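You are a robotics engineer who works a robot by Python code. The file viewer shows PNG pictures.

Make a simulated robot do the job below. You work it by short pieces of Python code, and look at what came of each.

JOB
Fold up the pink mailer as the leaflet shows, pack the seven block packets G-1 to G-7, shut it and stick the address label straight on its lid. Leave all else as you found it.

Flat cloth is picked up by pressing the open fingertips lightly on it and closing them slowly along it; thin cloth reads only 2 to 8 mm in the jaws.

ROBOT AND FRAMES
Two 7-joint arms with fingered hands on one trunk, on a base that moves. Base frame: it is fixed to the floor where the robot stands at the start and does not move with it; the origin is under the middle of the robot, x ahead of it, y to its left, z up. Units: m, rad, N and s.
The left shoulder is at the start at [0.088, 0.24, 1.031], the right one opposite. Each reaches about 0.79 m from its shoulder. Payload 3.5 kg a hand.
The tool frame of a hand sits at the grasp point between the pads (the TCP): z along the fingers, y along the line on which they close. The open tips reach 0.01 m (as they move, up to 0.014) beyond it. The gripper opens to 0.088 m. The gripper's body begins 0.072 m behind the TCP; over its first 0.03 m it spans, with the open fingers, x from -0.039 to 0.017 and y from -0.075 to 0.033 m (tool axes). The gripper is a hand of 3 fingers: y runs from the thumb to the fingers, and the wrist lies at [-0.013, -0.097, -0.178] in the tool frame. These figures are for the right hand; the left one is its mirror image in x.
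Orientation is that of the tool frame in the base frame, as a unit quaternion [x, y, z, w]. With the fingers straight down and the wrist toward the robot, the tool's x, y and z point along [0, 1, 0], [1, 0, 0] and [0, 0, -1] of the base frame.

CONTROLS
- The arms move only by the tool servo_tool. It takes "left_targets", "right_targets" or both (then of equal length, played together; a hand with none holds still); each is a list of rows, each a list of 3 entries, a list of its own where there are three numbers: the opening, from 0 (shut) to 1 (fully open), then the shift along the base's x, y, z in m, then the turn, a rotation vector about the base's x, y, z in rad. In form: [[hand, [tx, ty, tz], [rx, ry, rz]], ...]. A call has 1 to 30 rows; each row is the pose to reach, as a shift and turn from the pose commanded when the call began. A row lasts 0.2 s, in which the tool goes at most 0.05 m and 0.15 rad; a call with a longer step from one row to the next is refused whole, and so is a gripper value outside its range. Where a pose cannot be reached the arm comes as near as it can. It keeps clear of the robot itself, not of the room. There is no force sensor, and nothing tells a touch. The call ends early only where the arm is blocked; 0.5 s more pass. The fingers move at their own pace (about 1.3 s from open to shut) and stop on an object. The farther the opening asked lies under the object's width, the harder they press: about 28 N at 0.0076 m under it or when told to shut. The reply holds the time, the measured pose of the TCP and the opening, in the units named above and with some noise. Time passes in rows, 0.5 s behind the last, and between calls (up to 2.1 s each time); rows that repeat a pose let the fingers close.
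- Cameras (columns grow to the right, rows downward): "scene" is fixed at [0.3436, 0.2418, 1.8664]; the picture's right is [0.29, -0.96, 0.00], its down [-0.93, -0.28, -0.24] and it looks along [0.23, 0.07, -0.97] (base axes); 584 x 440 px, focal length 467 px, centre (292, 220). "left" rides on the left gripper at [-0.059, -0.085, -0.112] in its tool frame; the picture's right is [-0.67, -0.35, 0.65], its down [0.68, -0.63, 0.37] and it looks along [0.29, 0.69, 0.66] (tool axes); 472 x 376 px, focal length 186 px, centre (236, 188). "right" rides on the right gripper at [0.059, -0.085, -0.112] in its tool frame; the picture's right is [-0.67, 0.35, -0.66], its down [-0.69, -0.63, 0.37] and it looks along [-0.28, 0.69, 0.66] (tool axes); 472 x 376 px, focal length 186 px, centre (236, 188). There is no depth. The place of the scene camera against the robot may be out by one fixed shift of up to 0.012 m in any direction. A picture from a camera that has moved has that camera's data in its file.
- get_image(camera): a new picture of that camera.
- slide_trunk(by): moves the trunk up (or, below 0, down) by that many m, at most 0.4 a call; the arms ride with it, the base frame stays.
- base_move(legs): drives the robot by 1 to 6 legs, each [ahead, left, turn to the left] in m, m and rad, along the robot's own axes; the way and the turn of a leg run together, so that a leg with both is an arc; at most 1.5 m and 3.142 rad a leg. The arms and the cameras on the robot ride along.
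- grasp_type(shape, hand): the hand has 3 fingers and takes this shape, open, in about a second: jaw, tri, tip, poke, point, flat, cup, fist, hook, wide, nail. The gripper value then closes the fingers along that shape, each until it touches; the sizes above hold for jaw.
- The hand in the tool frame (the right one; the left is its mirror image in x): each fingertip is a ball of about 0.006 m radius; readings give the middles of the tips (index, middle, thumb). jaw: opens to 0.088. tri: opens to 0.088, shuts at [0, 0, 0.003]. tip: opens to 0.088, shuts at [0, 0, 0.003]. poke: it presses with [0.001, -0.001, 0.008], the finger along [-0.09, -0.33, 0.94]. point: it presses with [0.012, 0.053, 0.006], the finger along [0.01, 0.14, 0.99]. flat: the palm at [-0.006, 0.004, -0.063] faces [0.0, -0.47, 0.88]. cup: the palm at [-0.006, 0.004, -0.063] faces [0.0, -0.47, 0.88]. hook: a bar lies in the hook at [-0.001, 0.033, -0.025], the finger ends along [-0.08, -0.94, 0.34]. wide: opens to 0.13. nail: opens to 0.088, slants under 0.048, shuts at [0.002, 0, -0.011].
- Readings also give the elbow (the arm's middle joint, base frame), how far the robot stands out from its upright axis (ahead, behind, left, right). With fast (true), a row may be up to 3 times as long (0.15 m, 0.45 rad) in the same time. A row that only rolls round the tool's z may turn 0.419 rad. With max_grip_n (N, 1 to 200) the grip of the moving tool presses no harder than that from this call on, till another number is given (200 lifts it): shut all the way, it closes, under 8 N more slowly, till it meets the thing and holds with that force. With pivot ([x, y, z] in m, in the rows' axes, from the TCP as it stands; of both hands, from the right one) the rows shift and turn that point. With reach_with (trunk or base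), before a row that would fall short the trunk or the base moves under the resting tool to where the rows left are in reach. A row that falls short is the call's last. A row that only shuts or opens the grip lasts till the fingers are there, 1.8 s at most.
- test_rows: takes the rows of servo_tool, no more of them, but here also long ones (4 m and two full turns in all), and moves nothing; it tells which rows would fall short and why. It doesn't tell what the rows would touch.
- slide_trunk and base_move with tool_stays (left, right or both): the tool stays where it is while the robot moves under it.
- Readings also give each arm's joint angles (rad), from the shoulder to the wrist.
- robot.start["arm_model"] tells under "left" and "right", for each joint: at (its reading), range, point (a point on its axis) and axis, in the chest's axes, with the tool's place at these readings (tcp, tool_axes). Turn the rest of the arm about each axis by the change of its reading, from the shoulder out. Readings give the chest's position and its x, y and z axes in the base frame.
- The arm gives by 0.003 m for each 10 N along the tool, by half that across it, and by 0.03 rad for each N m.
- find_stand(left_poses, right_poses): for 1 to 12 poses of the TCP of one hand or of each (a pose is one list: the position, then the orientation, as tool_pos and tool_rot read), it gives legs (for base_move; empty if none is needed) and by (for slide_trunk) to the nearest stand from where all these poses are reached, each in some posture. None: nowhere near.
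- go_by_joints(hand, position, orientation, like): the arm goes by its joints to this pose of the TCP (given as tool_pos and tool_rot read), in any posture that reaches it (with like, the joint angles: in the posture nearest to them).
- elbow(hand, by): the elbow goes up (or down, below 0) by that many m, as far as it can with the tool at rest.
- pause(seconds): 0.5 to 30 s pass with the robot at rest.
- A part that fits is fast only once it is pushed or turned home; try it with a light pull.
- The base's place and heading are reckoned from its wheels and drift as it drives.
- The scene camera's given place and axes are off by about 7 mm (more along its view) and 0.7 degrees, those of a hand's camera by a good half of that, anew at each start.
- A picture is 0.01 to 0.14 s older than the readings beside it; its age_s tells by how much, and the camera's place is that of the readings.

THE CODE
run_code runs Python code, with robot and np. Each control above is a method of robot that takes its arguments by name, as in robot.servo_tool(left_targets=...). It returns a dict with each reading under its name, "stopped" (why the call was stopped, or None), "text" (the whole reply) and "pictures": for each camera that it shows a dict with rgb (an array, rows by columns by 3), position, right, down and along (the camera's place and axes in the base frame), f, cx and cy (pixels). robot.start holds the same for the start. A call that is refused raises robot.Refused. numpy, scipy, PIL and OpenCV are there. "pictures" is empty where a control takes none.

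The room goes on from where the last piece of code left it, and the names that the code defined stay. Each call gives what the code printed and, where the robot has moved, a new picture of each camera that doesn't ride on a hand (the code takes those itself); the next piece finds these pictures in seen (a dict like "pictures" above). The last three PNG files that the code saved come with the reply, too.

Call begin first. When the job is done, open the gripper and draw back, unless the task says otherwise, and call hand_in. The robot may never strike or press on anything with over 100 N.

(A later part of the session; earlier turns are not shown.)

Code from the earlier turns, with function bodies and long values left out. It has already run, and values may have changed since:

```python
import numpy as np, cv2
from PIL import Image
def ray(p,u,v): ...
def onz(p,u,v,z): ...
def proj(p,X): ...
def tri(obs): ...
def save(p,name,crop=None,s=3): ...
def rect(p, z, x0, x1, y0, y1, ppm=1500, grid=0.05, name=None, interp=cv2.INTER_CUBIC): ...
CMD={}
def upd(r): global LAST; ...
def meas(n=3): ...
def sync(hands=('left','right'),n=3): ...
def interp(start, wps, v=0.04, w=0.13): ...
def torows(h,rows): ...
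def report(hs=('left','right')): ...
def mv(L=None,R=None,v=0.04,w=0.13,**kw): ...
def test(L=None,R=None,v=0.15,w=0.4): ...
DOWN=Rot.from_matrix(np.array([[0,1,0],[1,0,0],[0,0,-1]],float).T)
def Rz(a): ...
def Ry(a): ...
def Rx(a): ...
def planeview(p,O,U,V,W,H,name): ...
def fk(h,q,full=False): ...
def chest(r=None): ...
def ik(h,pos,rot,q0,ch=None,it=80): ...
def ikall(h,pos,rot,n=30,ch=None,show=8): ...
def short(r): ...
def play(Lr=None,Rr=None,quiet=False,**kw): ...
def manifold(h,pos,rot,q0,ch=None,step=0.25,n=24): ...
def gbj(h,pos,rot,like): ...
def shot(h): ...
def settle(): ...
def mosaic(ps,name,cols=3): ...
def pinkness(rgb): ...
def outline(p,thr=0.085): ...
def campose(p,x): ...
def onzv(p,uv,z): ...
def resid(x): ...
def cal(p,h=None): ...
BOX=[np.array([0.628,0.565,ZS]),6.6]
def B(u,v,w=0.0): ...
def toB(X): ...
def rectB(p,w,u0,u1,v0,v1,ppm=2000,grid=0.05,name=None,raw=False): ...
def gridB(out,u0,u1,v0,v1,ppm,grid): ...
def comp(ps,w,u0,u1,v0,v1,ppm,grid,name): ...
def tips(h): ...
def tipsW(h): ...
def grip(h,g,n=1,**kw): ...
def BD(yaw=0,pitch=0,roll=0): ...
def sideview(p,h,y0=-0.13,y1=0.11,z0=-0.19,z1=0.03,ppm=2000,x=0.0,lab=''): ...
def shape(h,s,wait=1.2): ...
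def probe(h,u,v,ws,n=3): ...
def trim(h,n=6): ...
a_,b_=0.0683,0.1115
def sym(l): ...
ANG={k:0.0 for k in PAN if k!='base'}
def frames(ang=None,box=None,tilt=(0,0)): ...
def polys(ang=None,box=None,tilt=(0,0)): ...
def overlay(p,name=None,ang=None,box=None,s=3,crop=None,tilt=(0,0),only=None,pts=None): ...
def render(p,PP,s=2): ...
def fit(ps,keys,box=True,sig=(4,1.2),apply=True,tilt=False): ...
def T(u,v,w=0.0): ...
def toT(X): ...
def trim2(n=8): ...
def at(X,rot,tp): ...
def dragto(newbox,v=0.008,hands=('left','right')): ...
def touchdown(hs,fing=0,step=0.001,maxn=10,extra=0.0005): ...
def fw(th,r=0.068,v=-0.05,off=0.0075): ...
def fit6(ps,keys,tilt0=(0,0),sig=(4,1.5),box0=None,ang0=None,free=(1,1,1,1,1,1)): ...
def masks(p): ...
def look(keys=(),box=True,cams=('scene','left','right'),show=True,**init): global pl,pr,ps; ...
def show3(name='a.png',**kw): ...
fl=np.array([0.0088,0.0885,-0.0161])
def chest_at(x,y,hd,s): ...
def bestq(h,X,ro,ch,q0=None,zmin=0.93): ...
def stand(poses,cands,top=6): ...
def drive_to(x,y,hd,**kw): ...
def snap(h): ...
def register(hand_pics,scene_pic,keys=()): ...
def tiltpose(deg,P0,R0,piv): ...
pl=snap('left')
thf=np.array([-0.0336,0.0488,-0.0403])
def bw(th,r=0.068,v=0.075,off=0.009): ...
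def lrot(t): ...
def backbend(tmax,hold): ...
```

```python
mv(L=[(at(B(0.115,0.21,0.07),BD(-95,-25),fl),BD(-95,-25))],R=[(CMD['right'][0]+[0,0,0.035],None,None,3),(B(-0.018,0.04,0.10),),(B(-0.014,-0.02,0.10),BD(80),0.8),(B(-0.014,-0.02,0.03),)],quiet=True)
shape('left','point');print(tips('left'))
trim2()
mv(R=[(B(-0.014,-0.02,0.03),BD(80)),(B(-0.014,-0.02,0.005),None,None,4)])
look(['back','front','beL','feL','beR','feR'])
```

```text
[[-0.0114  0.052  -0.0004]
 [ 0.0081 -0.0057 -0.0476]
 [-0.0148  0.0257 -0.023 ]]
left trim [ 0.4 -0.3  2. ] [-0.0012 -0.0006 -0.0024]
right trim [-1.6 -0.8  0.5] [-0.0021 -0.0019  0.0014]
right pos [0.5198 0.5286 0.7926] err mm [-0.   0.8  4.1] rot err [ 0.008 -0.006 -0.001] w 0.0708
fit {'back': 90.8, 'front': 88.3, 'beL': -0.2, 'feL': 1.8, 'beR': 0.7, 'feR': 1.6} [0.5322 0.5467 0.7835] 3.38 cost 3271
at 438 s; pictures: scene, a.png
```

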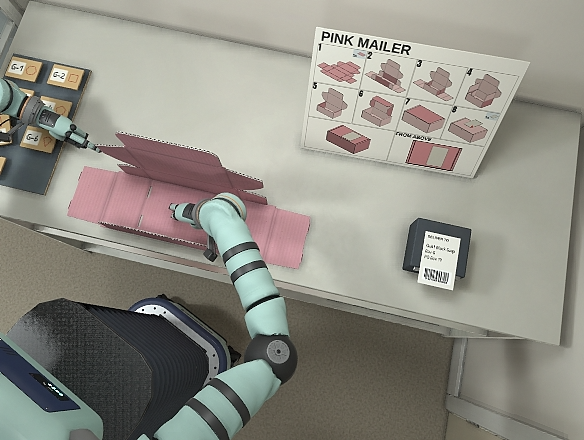

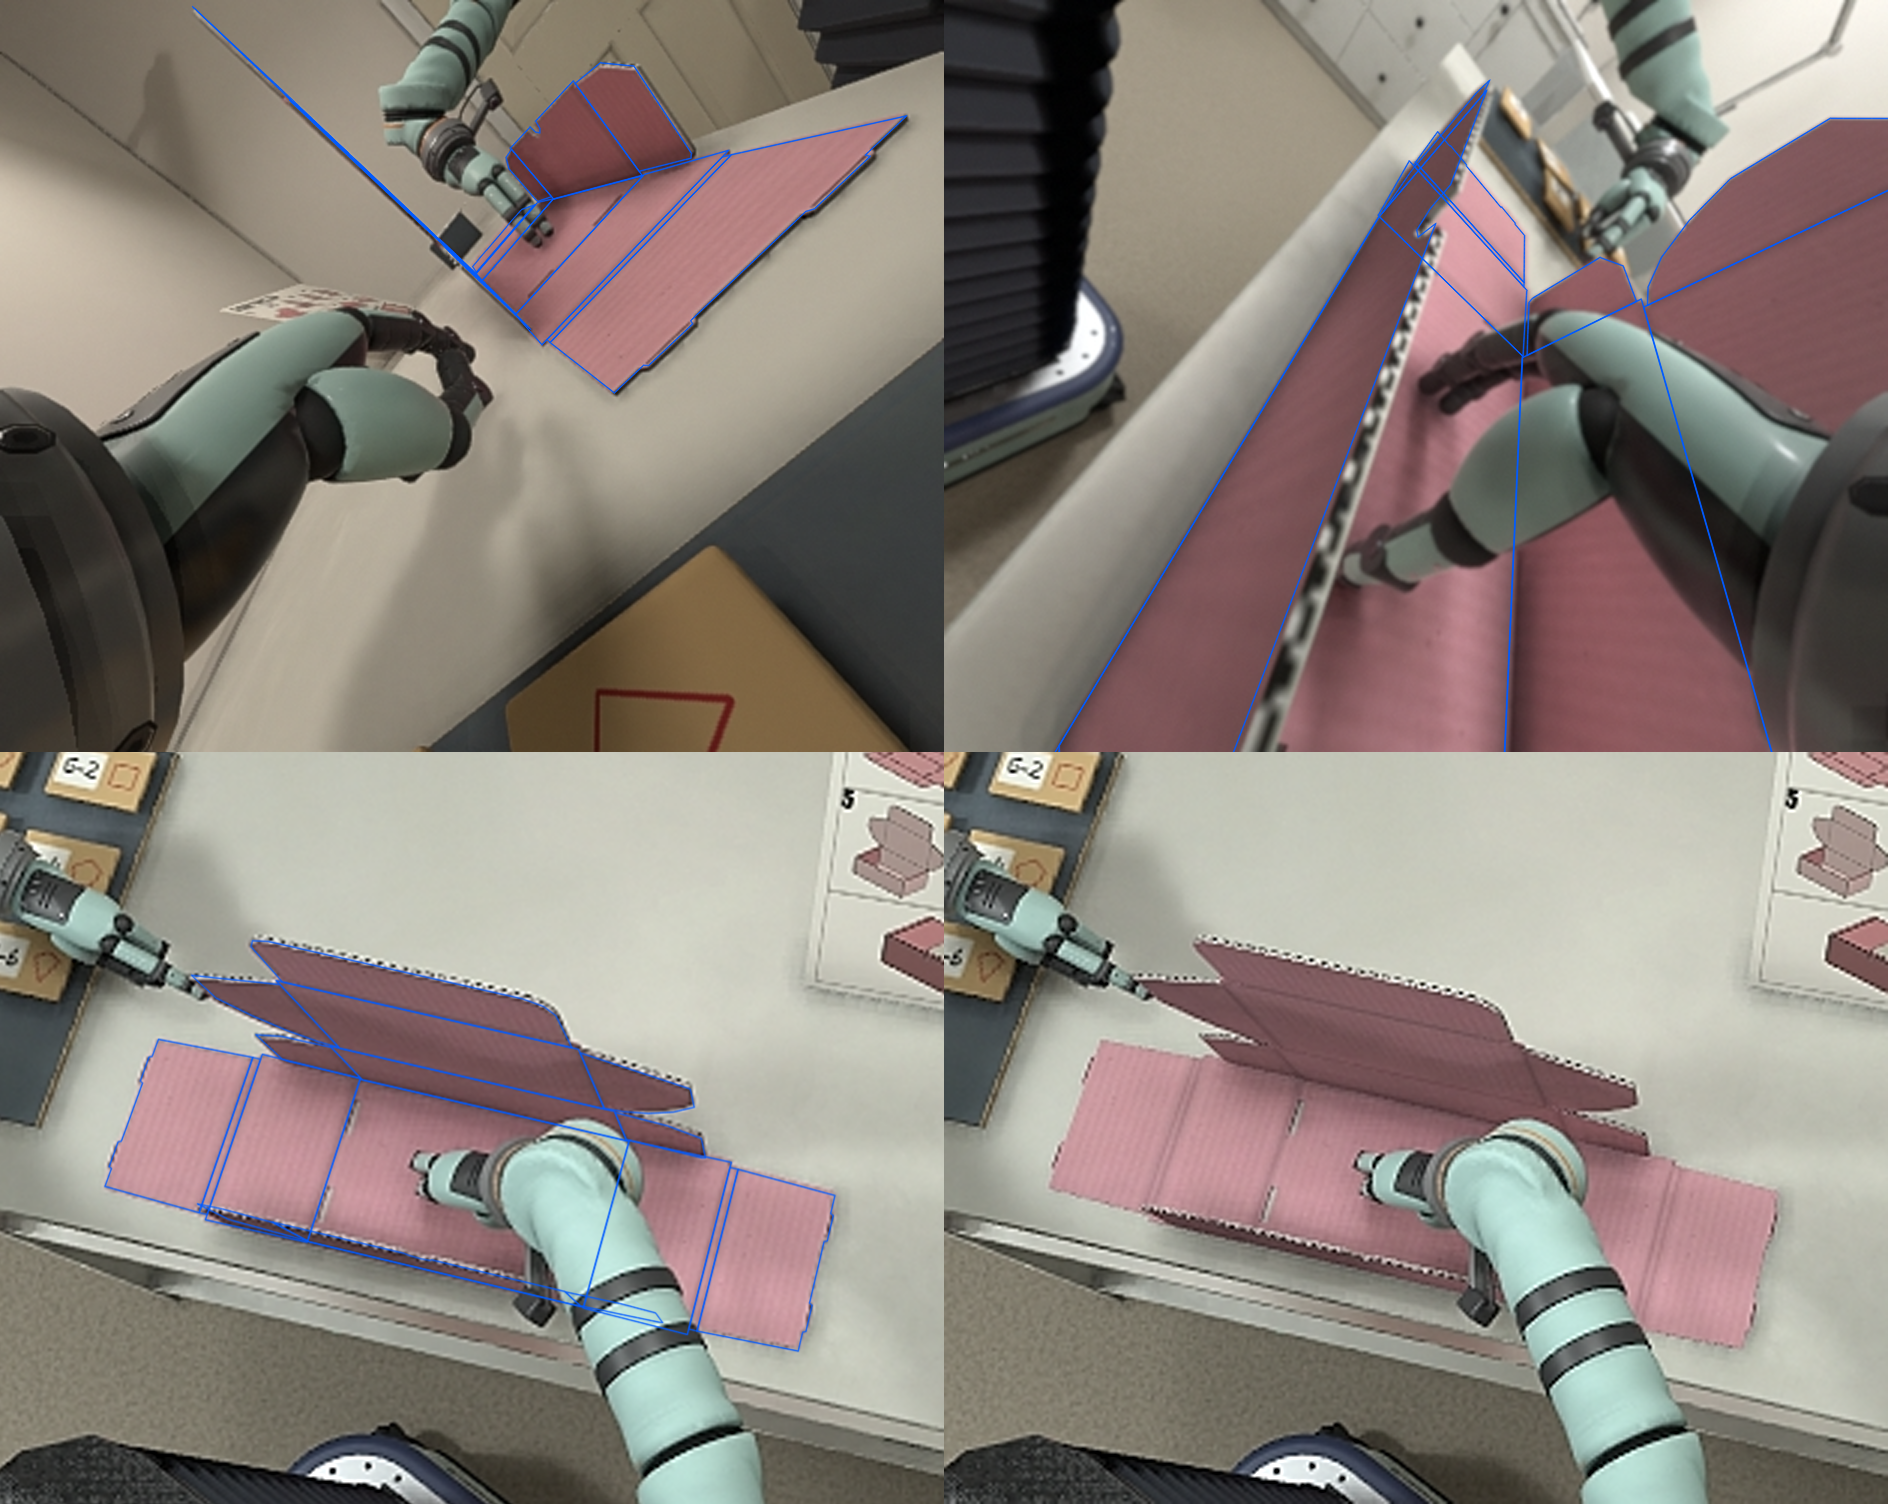

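```python
settle();print(tips('left'));pt=tips('left')[0].copy()
def earpt(e,fb,side,r=0.049,off=0.0085,w=0.042):
    t=np.radians(e);u=a_-r*np.sin(t)+off*np.cos(t);v=0.1096+r*np.cos(t)+off*np.sin(t)
    return B(fb*u,side*v,w)
rp=BD(-90,-25)
mv(L=[(at(B(0.09,0.20,0.045),rp,pt),rp),(at(earpt(-8,1,1),rp,pt),rp,None,3)],quiet=True)
mv(L=[(at(earpt(e,1,1),rp,pt),rp) for e in range(0,61,6)])
look(['back','beL'],beL=60,box=False,show=False);o1=overlay(pl,s=2)
mv(L=[(at(earpt(e,1,1),rp,pt),rp) for e in list(range(66,121,6))+[122]])
look(['back','beL'],beL=120,box=False)
Image.fromarray(o1).save('b.png')
```

```text
[[-0.0114  0.052  -0.0004]
 [ 0.0081 -0.0057 -0.0476]
 [-0.0148  0.0257 -0.023 ]]
left pos [0.5639 0.7384 0.8044] err mm [1.3 1.1 1.2] rot err [-0.012 -0.002  0.017] w 0.0808
fit {'back': 112.0, 'beL': 29.4} [0.5322 0.5467 0.7835] 3.38 cost 8329
left pos [0.5564 0.6879 0.8032] err mm [-1.3  1.6  0. ] rot err [-0.012 -0.003  0.001] w 0.0
fit {'back': 131.9, 'beL': 10.4} [0.5322 0.5467 0.7835] 3.38 cost 14703
at 447 s; pictures: scene, a.png, b.png
```

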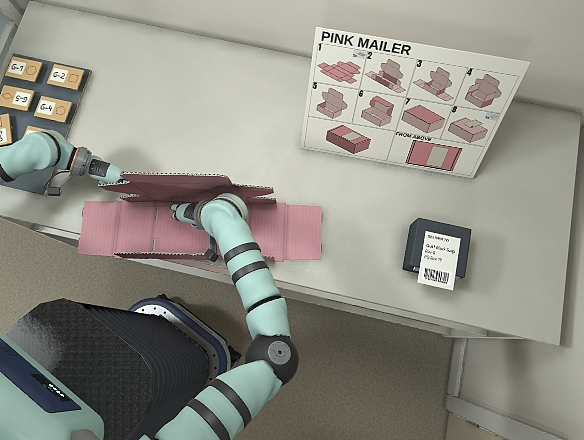

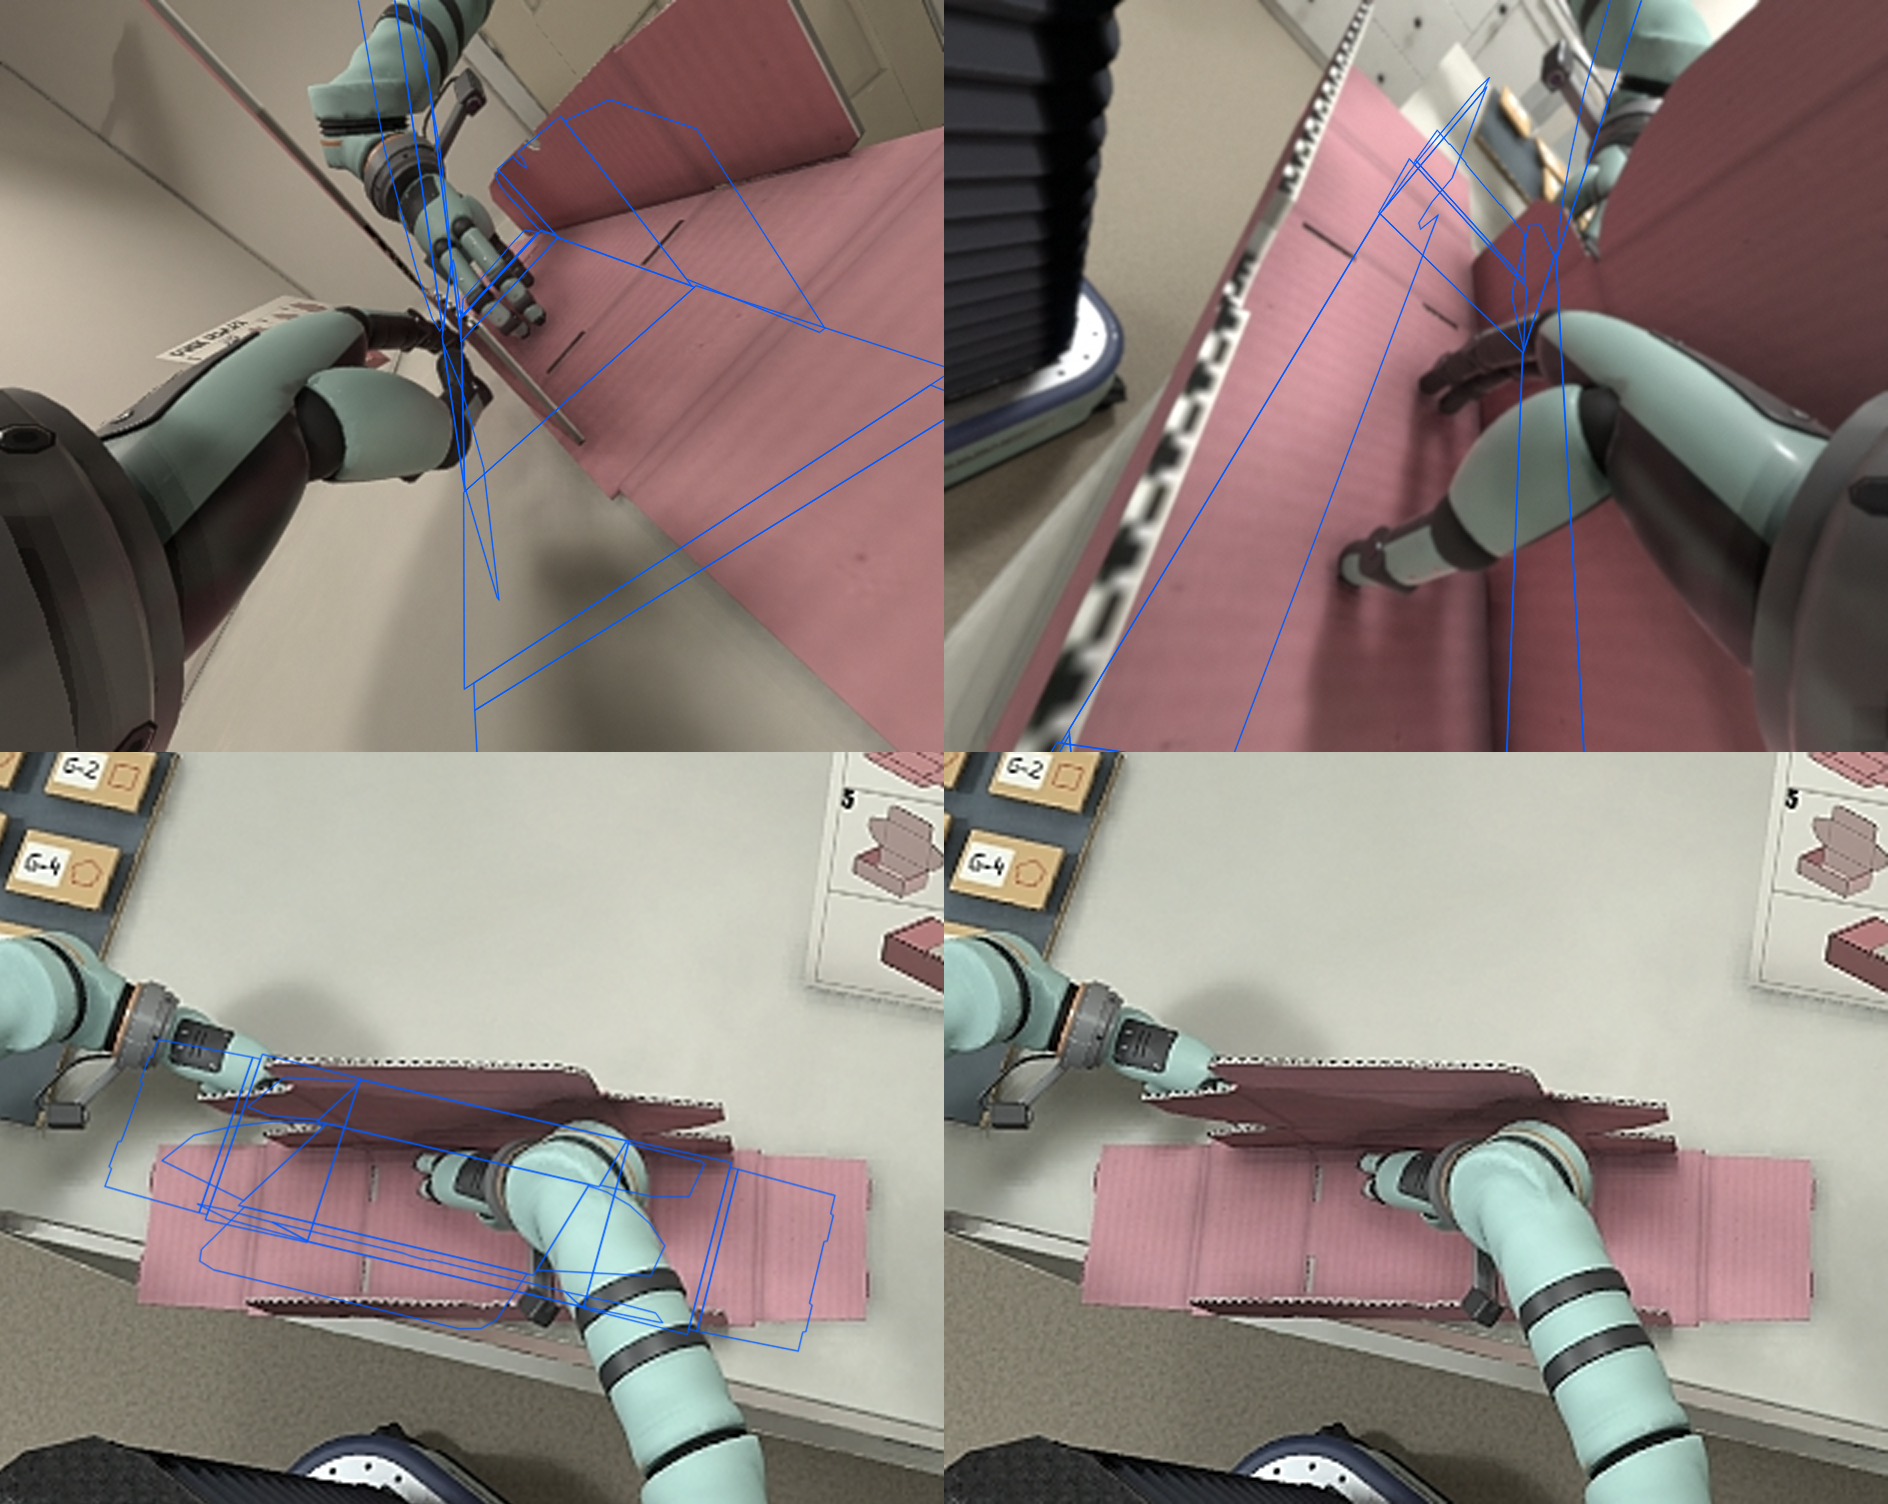

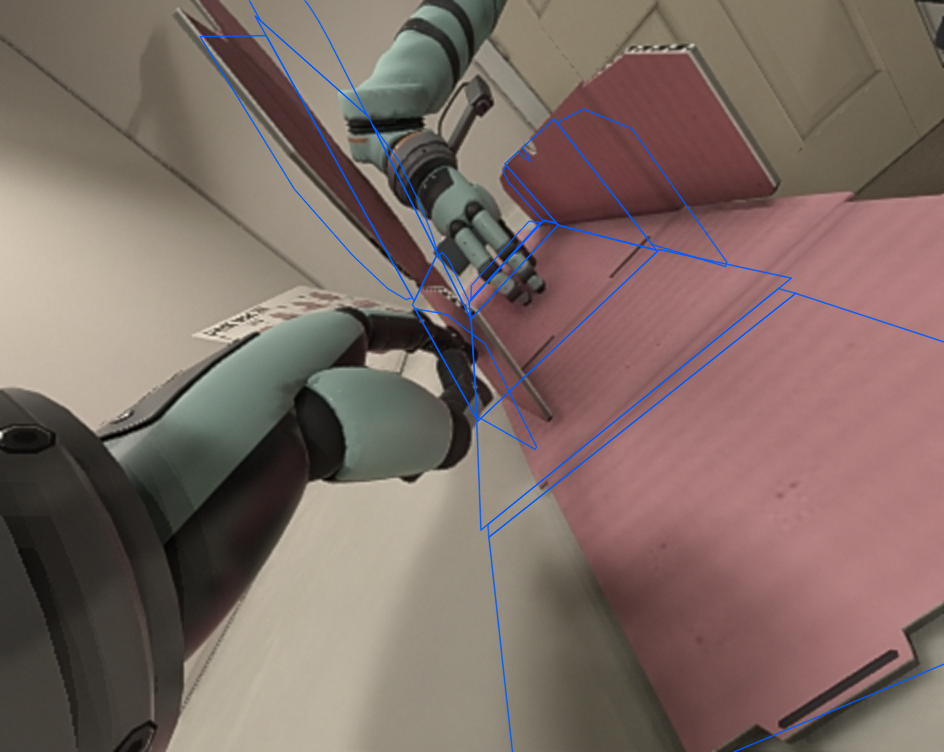

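```python
mv(L=[(CMD['left'][0]+Rz(16).apply([0.025,0,0]),None,None,4),(CMD['left'][0]+Rz(16).apply([0.045,0.07,0.03]),)],quiet=True)
mv(R=[(CMD['right'][0]+[0,0,0.02],None,None,3),(CMD['right'][0]+[-0.025,0,0.04],),(CMD['right'][0]+[-0.04,-0.04,0.13],),(CMD['right'][0]+[-0.04,-0.17,0.16],Rz(50)*DOWN)],quiet=True)
BOX[:]=[np.array([0.515,0.52,0.7835]),16.];
look(['back'],back=92,beL=5,front=90,cams=('scene',),show=False)
look(['back','front','beL','feL','beR','feR','lid','duL']);print(toT(BOX[0]))
```

```text
fit {'back': 89.7} [0.5093 0.5077 0.7835] 15.52 cost 760
fit {'back': 90.1, 'front': 89.5, 'beL': 1.7, 'feL': -0.9, 'beR': 1.4, 'feR': -1.0, 'lid': -1.0, 'duL': 0.4} [0.5109 0.5078 0.7835] 15.59 cost 1385
[ 0.07412387 -0.03745525  0.        ]
at 454 s; pictures: scene, a.png
```

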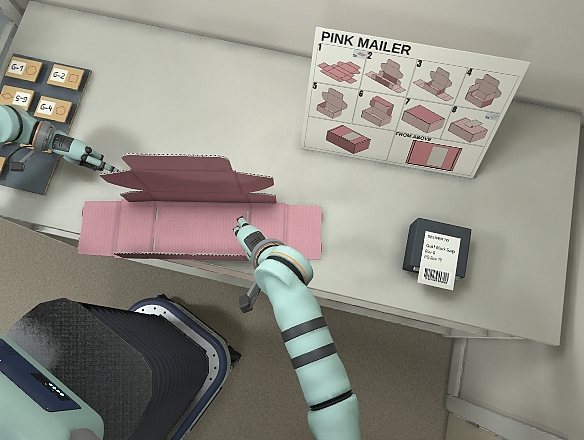

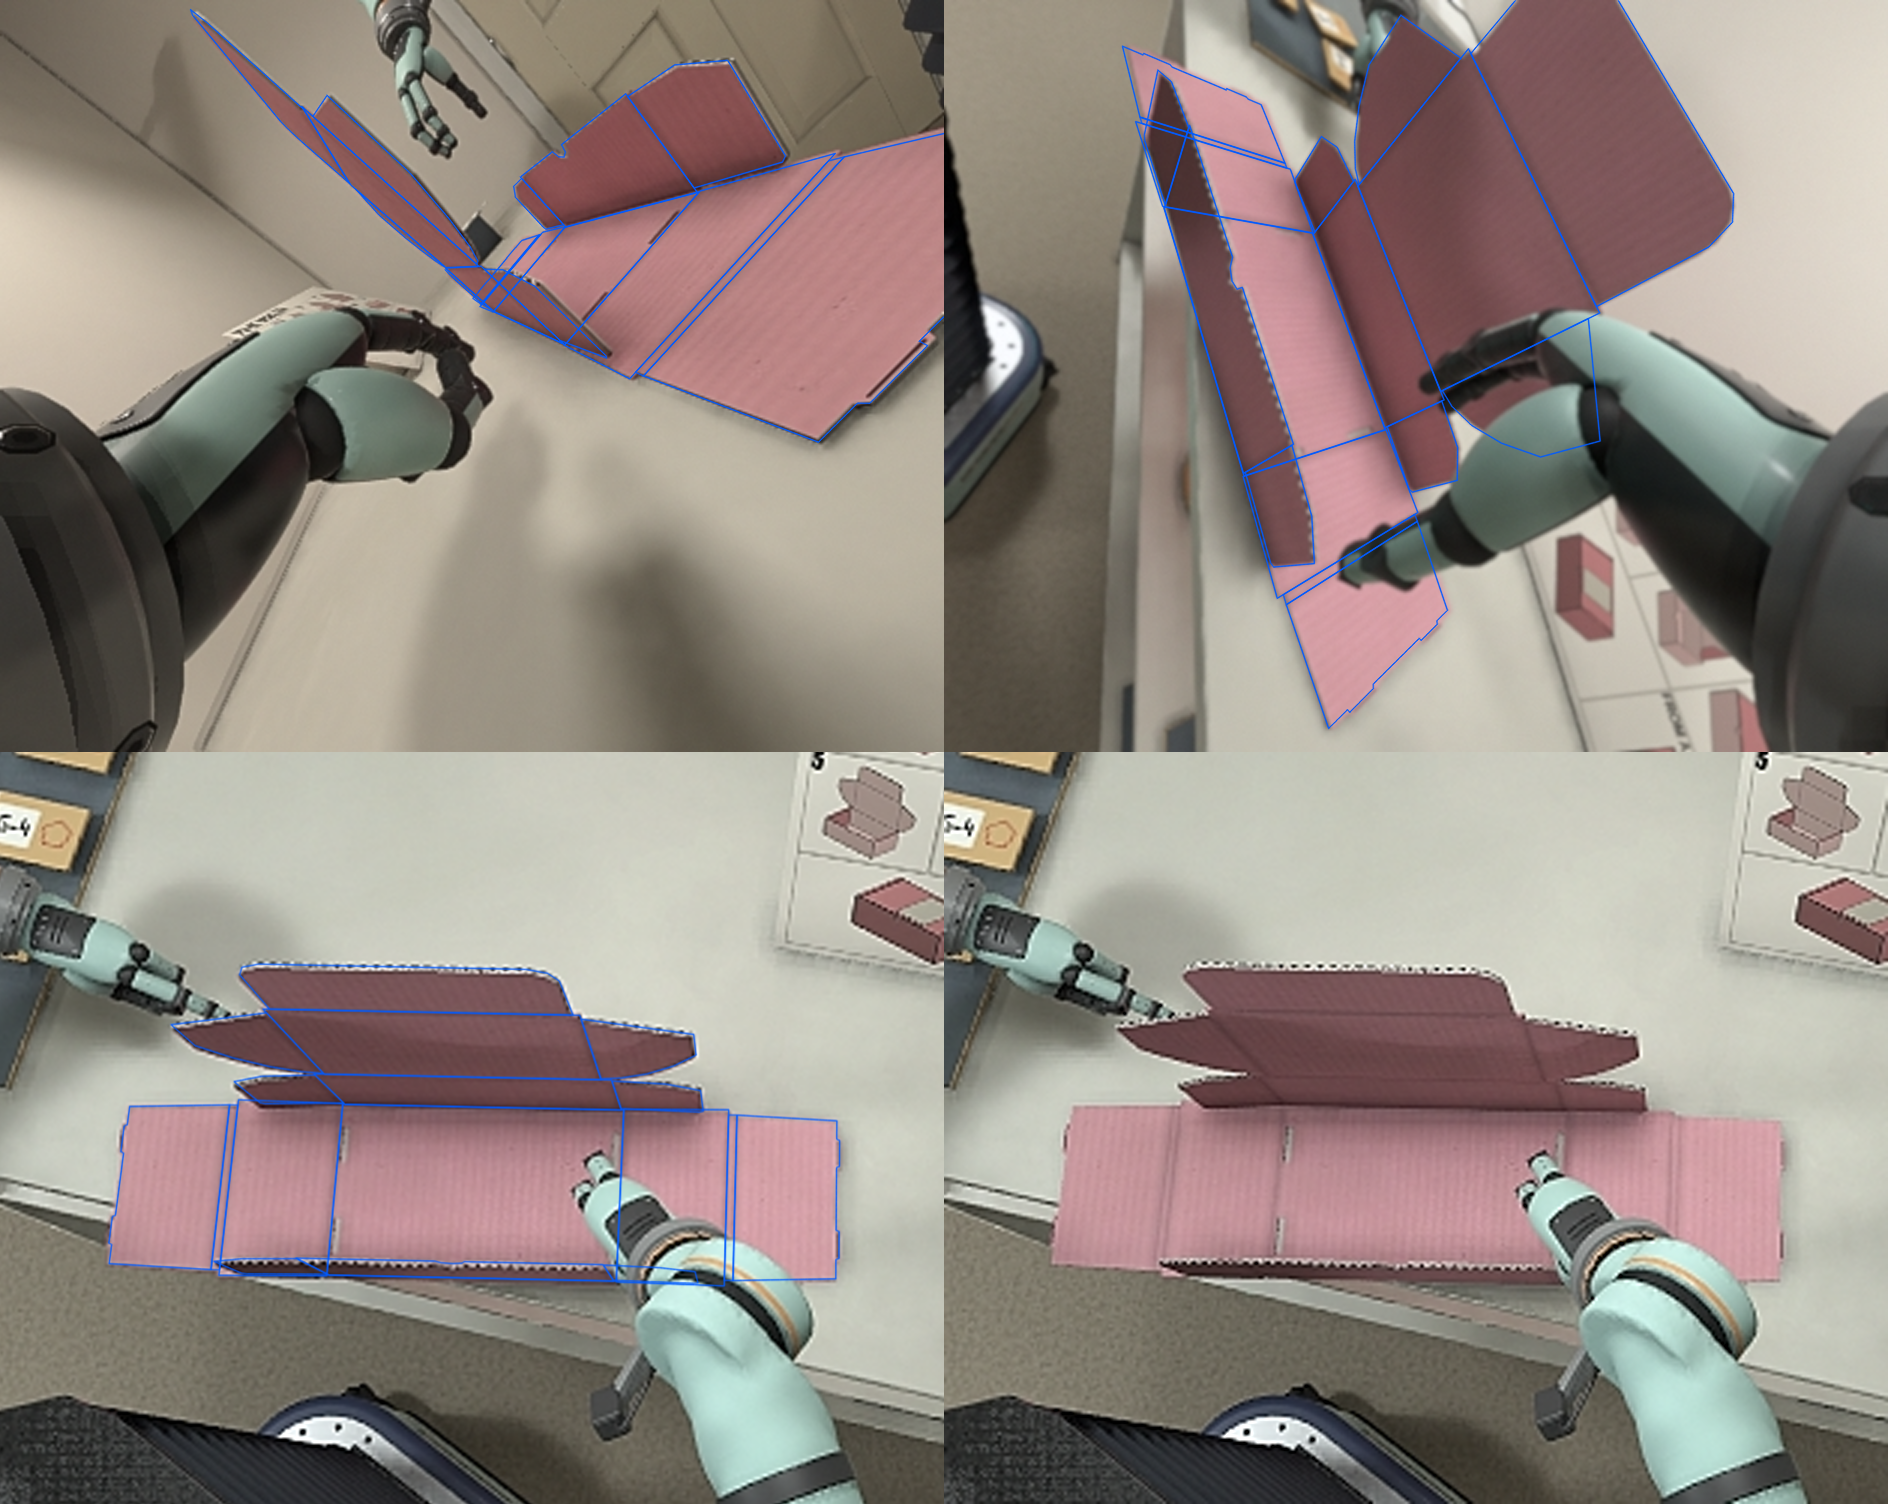

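```python
def carry(newbox,h='right',v=0.0,lift=0.004,w=0.045):
    H=h[0].upper();uu=-a_-0.001+w*np.tan(np.radians(ANG['front']-90))
    mv(**{H:[(B(uu,v,0.13),BD(0),0.4),(B(uu,v,w),None,None,5)]},quiet=True)
    grip(h,0,max_grip_n=12)
    mv(**{H:[(CMD[h][0]+[0,0,lift],)]},quiet=True)
    dragto(newbox,v=0.012,hands=(h,))
    mv(**{H:[(CMD[h][0]-[0,0,lift],)]},quiet=True)
    grip(h,0.35,max_grip_n=200)
    mv(**{H:[(CMD[h][0]+[0,0,0.085],None,None,4)]},quiet=True)
mv(L=[(CMD['left'][0]+[0.0,0.08,0.04],)],quiet=True)
carry([T(0.125,-0.02),12.0])
mv(R=[(B(-0.018,0.0,0.11),BD(75),0.8),(B(-0.018,0.0,0.04),)],quiet=True)
look(['back','front'])
```

```text
right pos [0.4931 0.5148 0.8315] err mm [ 0.7  1.  -1. ] rot err [-0.     0.003  0.002] w 0.0
fit {'back': 89.4, 'front': 88.5} [0.5587 0.5233 0.7835] 8.65 cost 1559
at 469 s; pictures: scene, a.png
```

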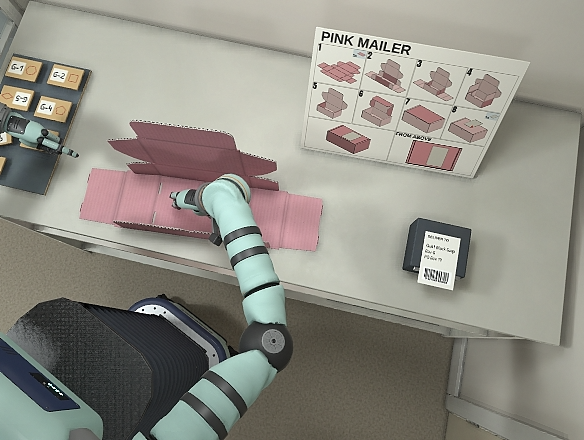

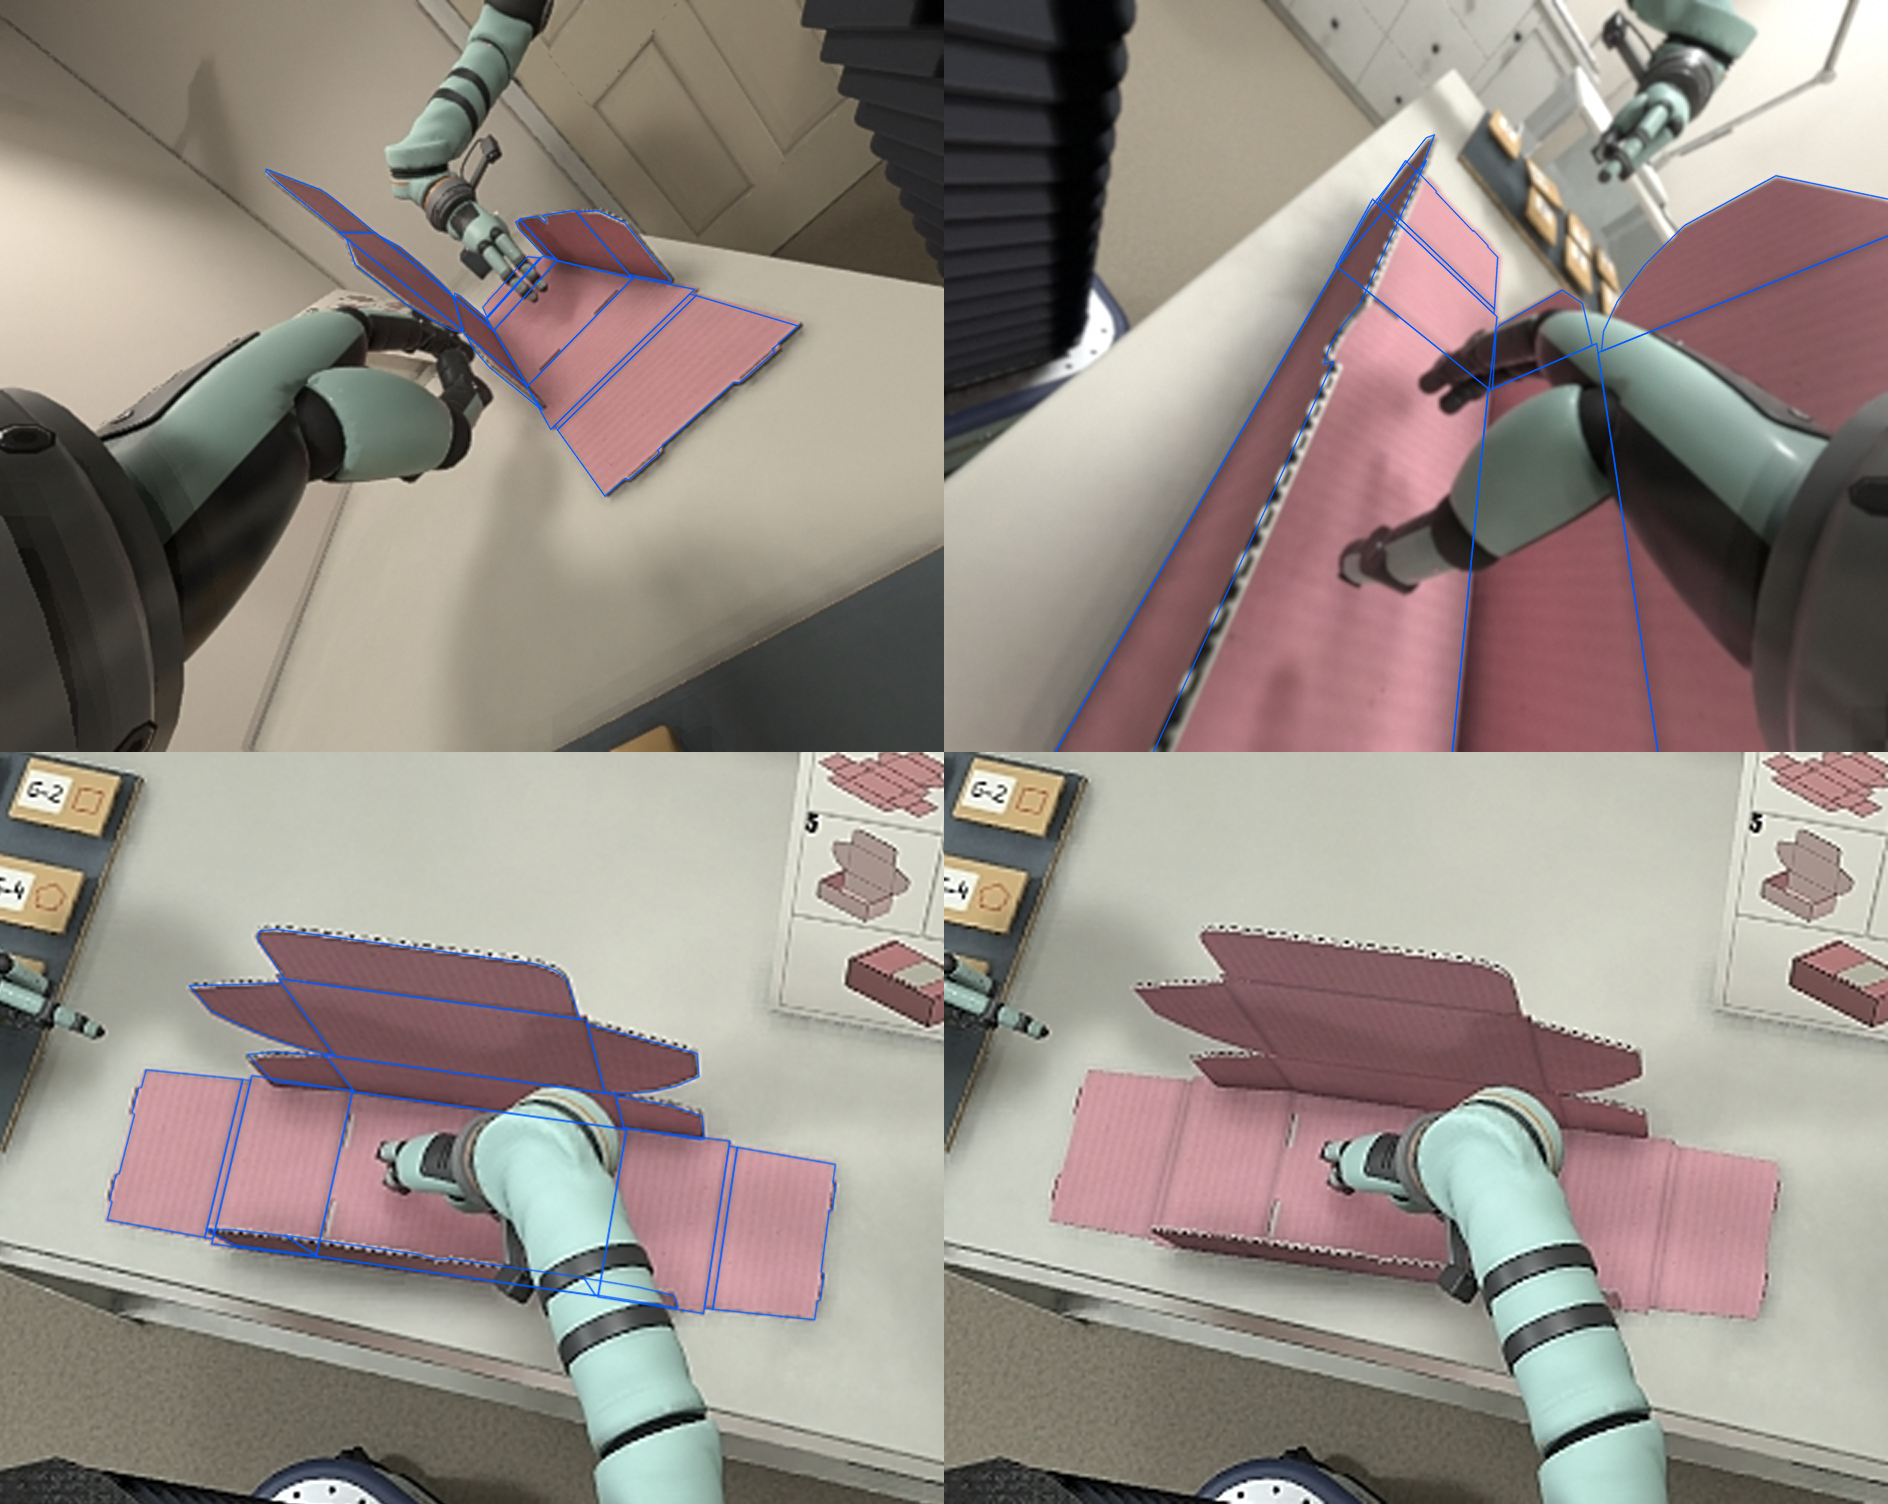

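```python
mv(R=[(B(-0.018,0.005,0.03),BD(75)),(B(-0.018,0.005,0.002),None,None,5)])
rp=BD(-90,-10)
def ep(e,fb,side,**k): return earpt(e,fb,side,**{'r':0.053,'w':0.012,**k})
mv(L=[(at(B(0.09,0.21,0.05),rp,pt),rp),(at(ep(-10,1,1),rp,pt),rp,None,3)],quiet=True)
mv(L=[(at(ep(e,1,1),rp,pt),rp) for e in range(-4,37,3)])
look(['back','beL'],beL=30)
```

```text
right pos [0.5409 0.5273 0.7922] err mm [0.7 1.8 6.7] rot err [ 0.01  -0.009 -0.001] w 0.0689
left pos [0.583  0.7387 0.7842] err mm [ 0.1  0.3 -1.9] rot err [-0.002 -0.006  0.006] w 0.0807
fit {'back': 89.5, 'beL': 35.9} [0.559  0.5235 0.7835] 8.74 cost 1646
at 475 s; pictures: scene, a.png
```

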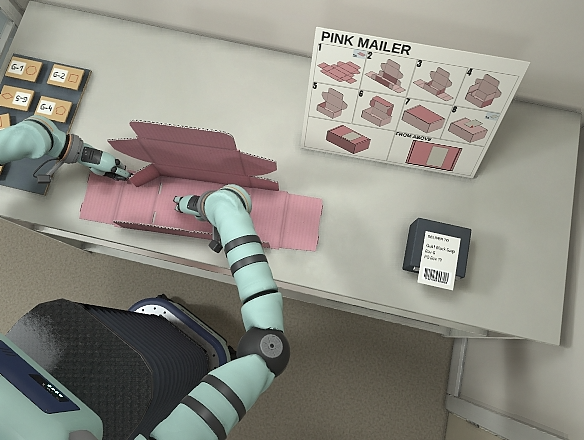

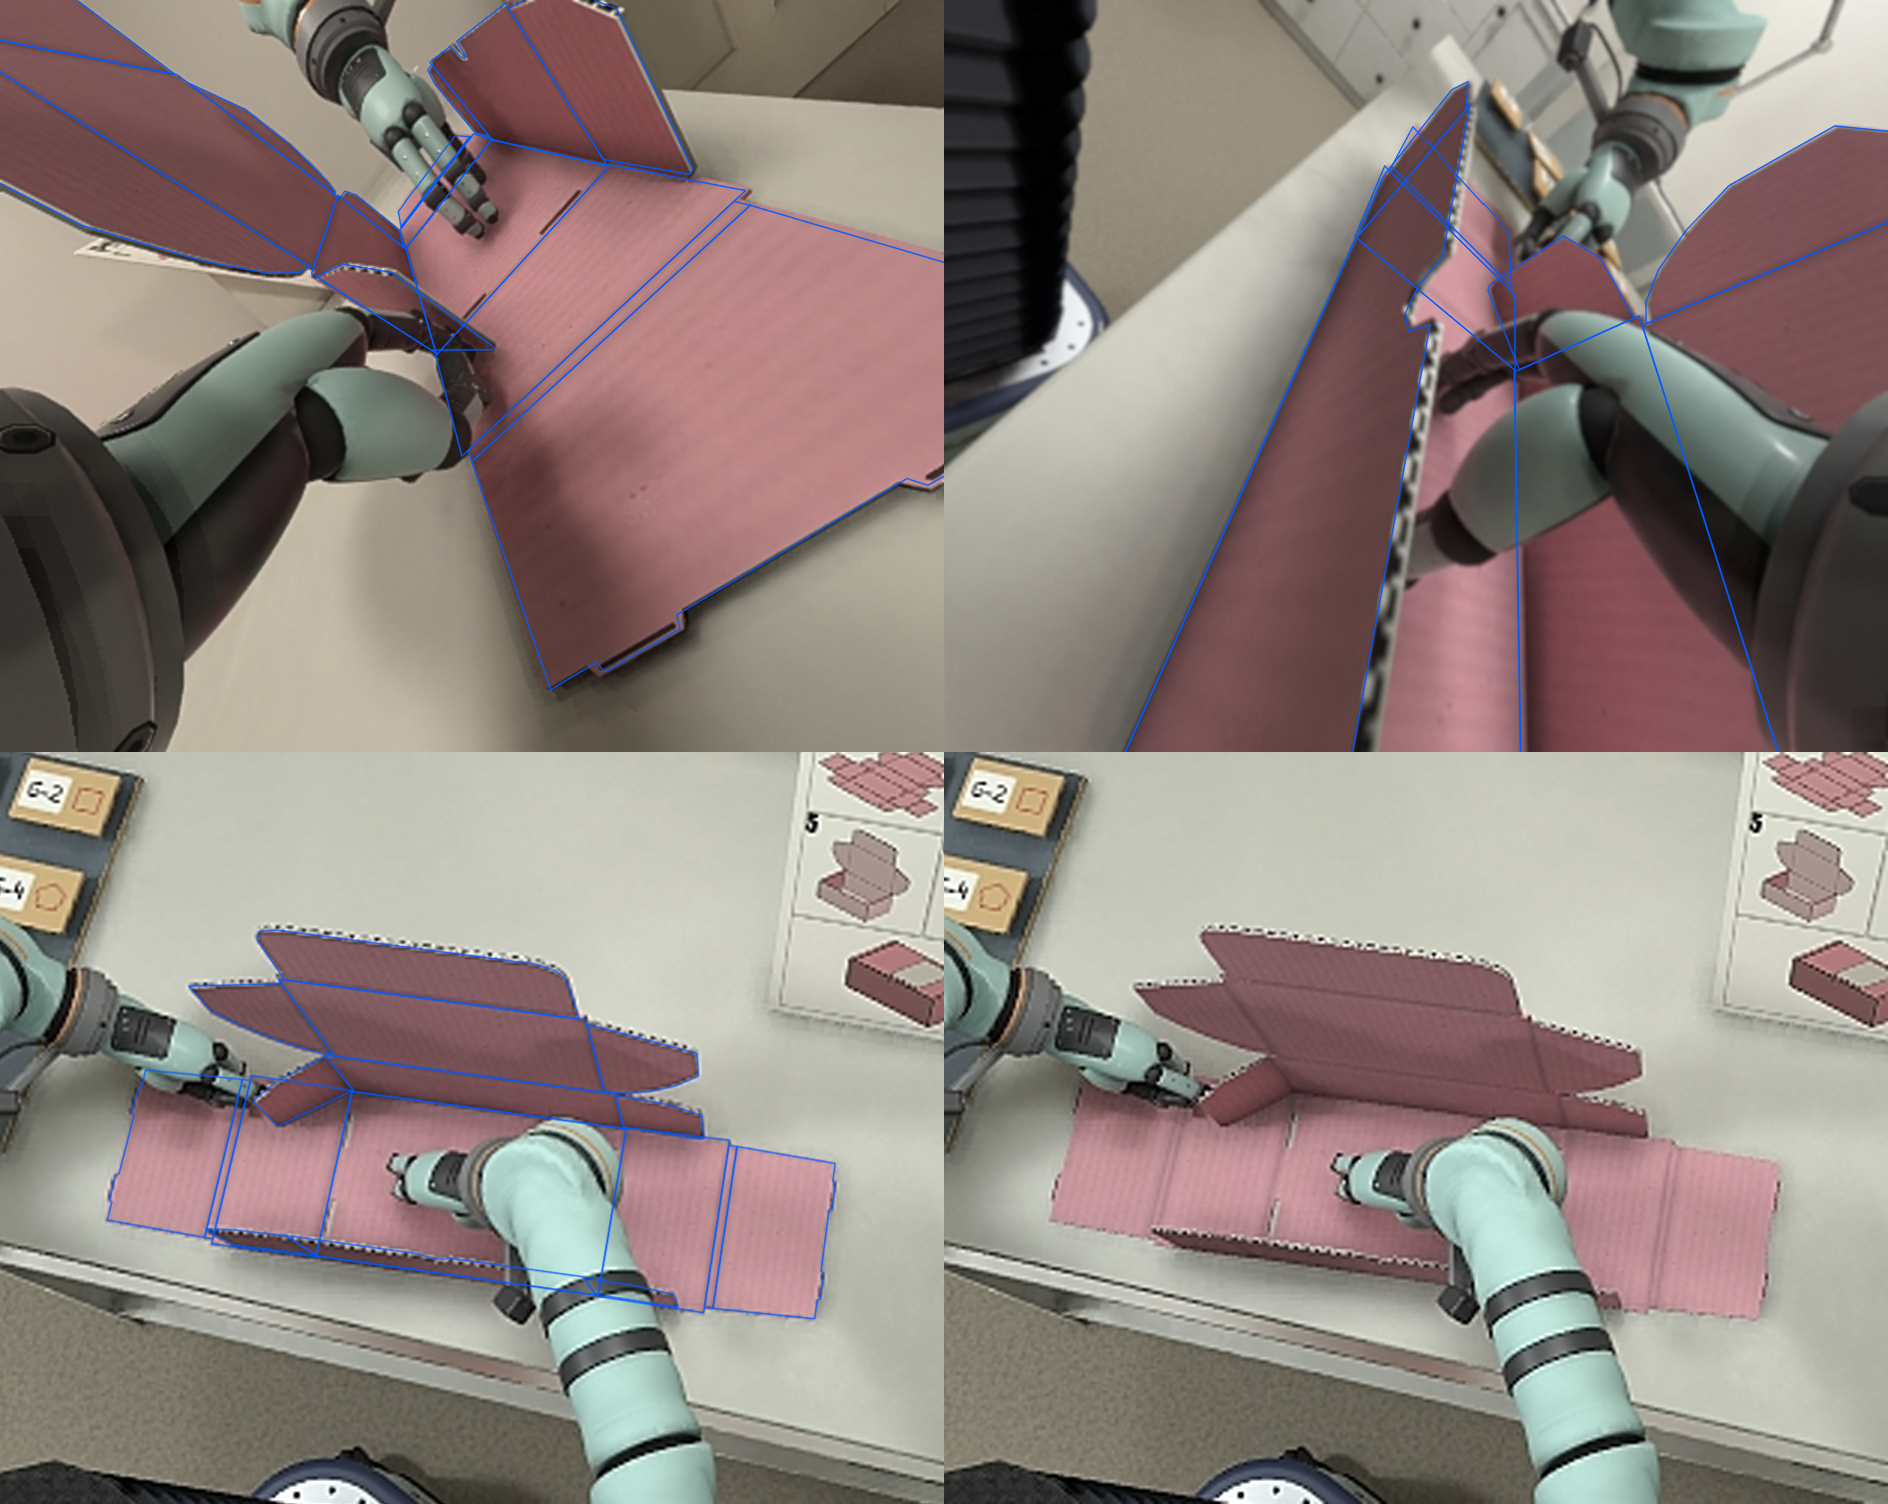

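```python
mv(L=[(at(ep(e,1,1),rp,pt),rp) for e in range(40,121,4)])
look(['back','beL'],beL=120,show=False);o1=overlay(pl,s=2)
upd(robot.pause(seconds=10))
mv(L=[(at(ep(e,1,1),rp,pt),rp) for e in range(114,69,-6)]+[(at(B(0.02,0.17,0.03),rp,pt),rp)],quiet=True)
look(['back','beL'],beL=90)
Image.fromarray(o1).save('b.png')
```

```text
left pos [0.5661 0.6686 0.7853] err mm [-0.7  0.7 -0.8] rot err [ 0.002 -0.007  0.002] w 0.0
fit {'back': 87.0, 'beL': 121.7} [0.5589 0.5205 0.7835] 8.67 cost 2184
fit {'back': 86.3, 'beL': 97.2} [0.5585 0.5238 0.7835] 8.67 cost 1351
at 494 s; pictures: scene, a.png, b.png
```

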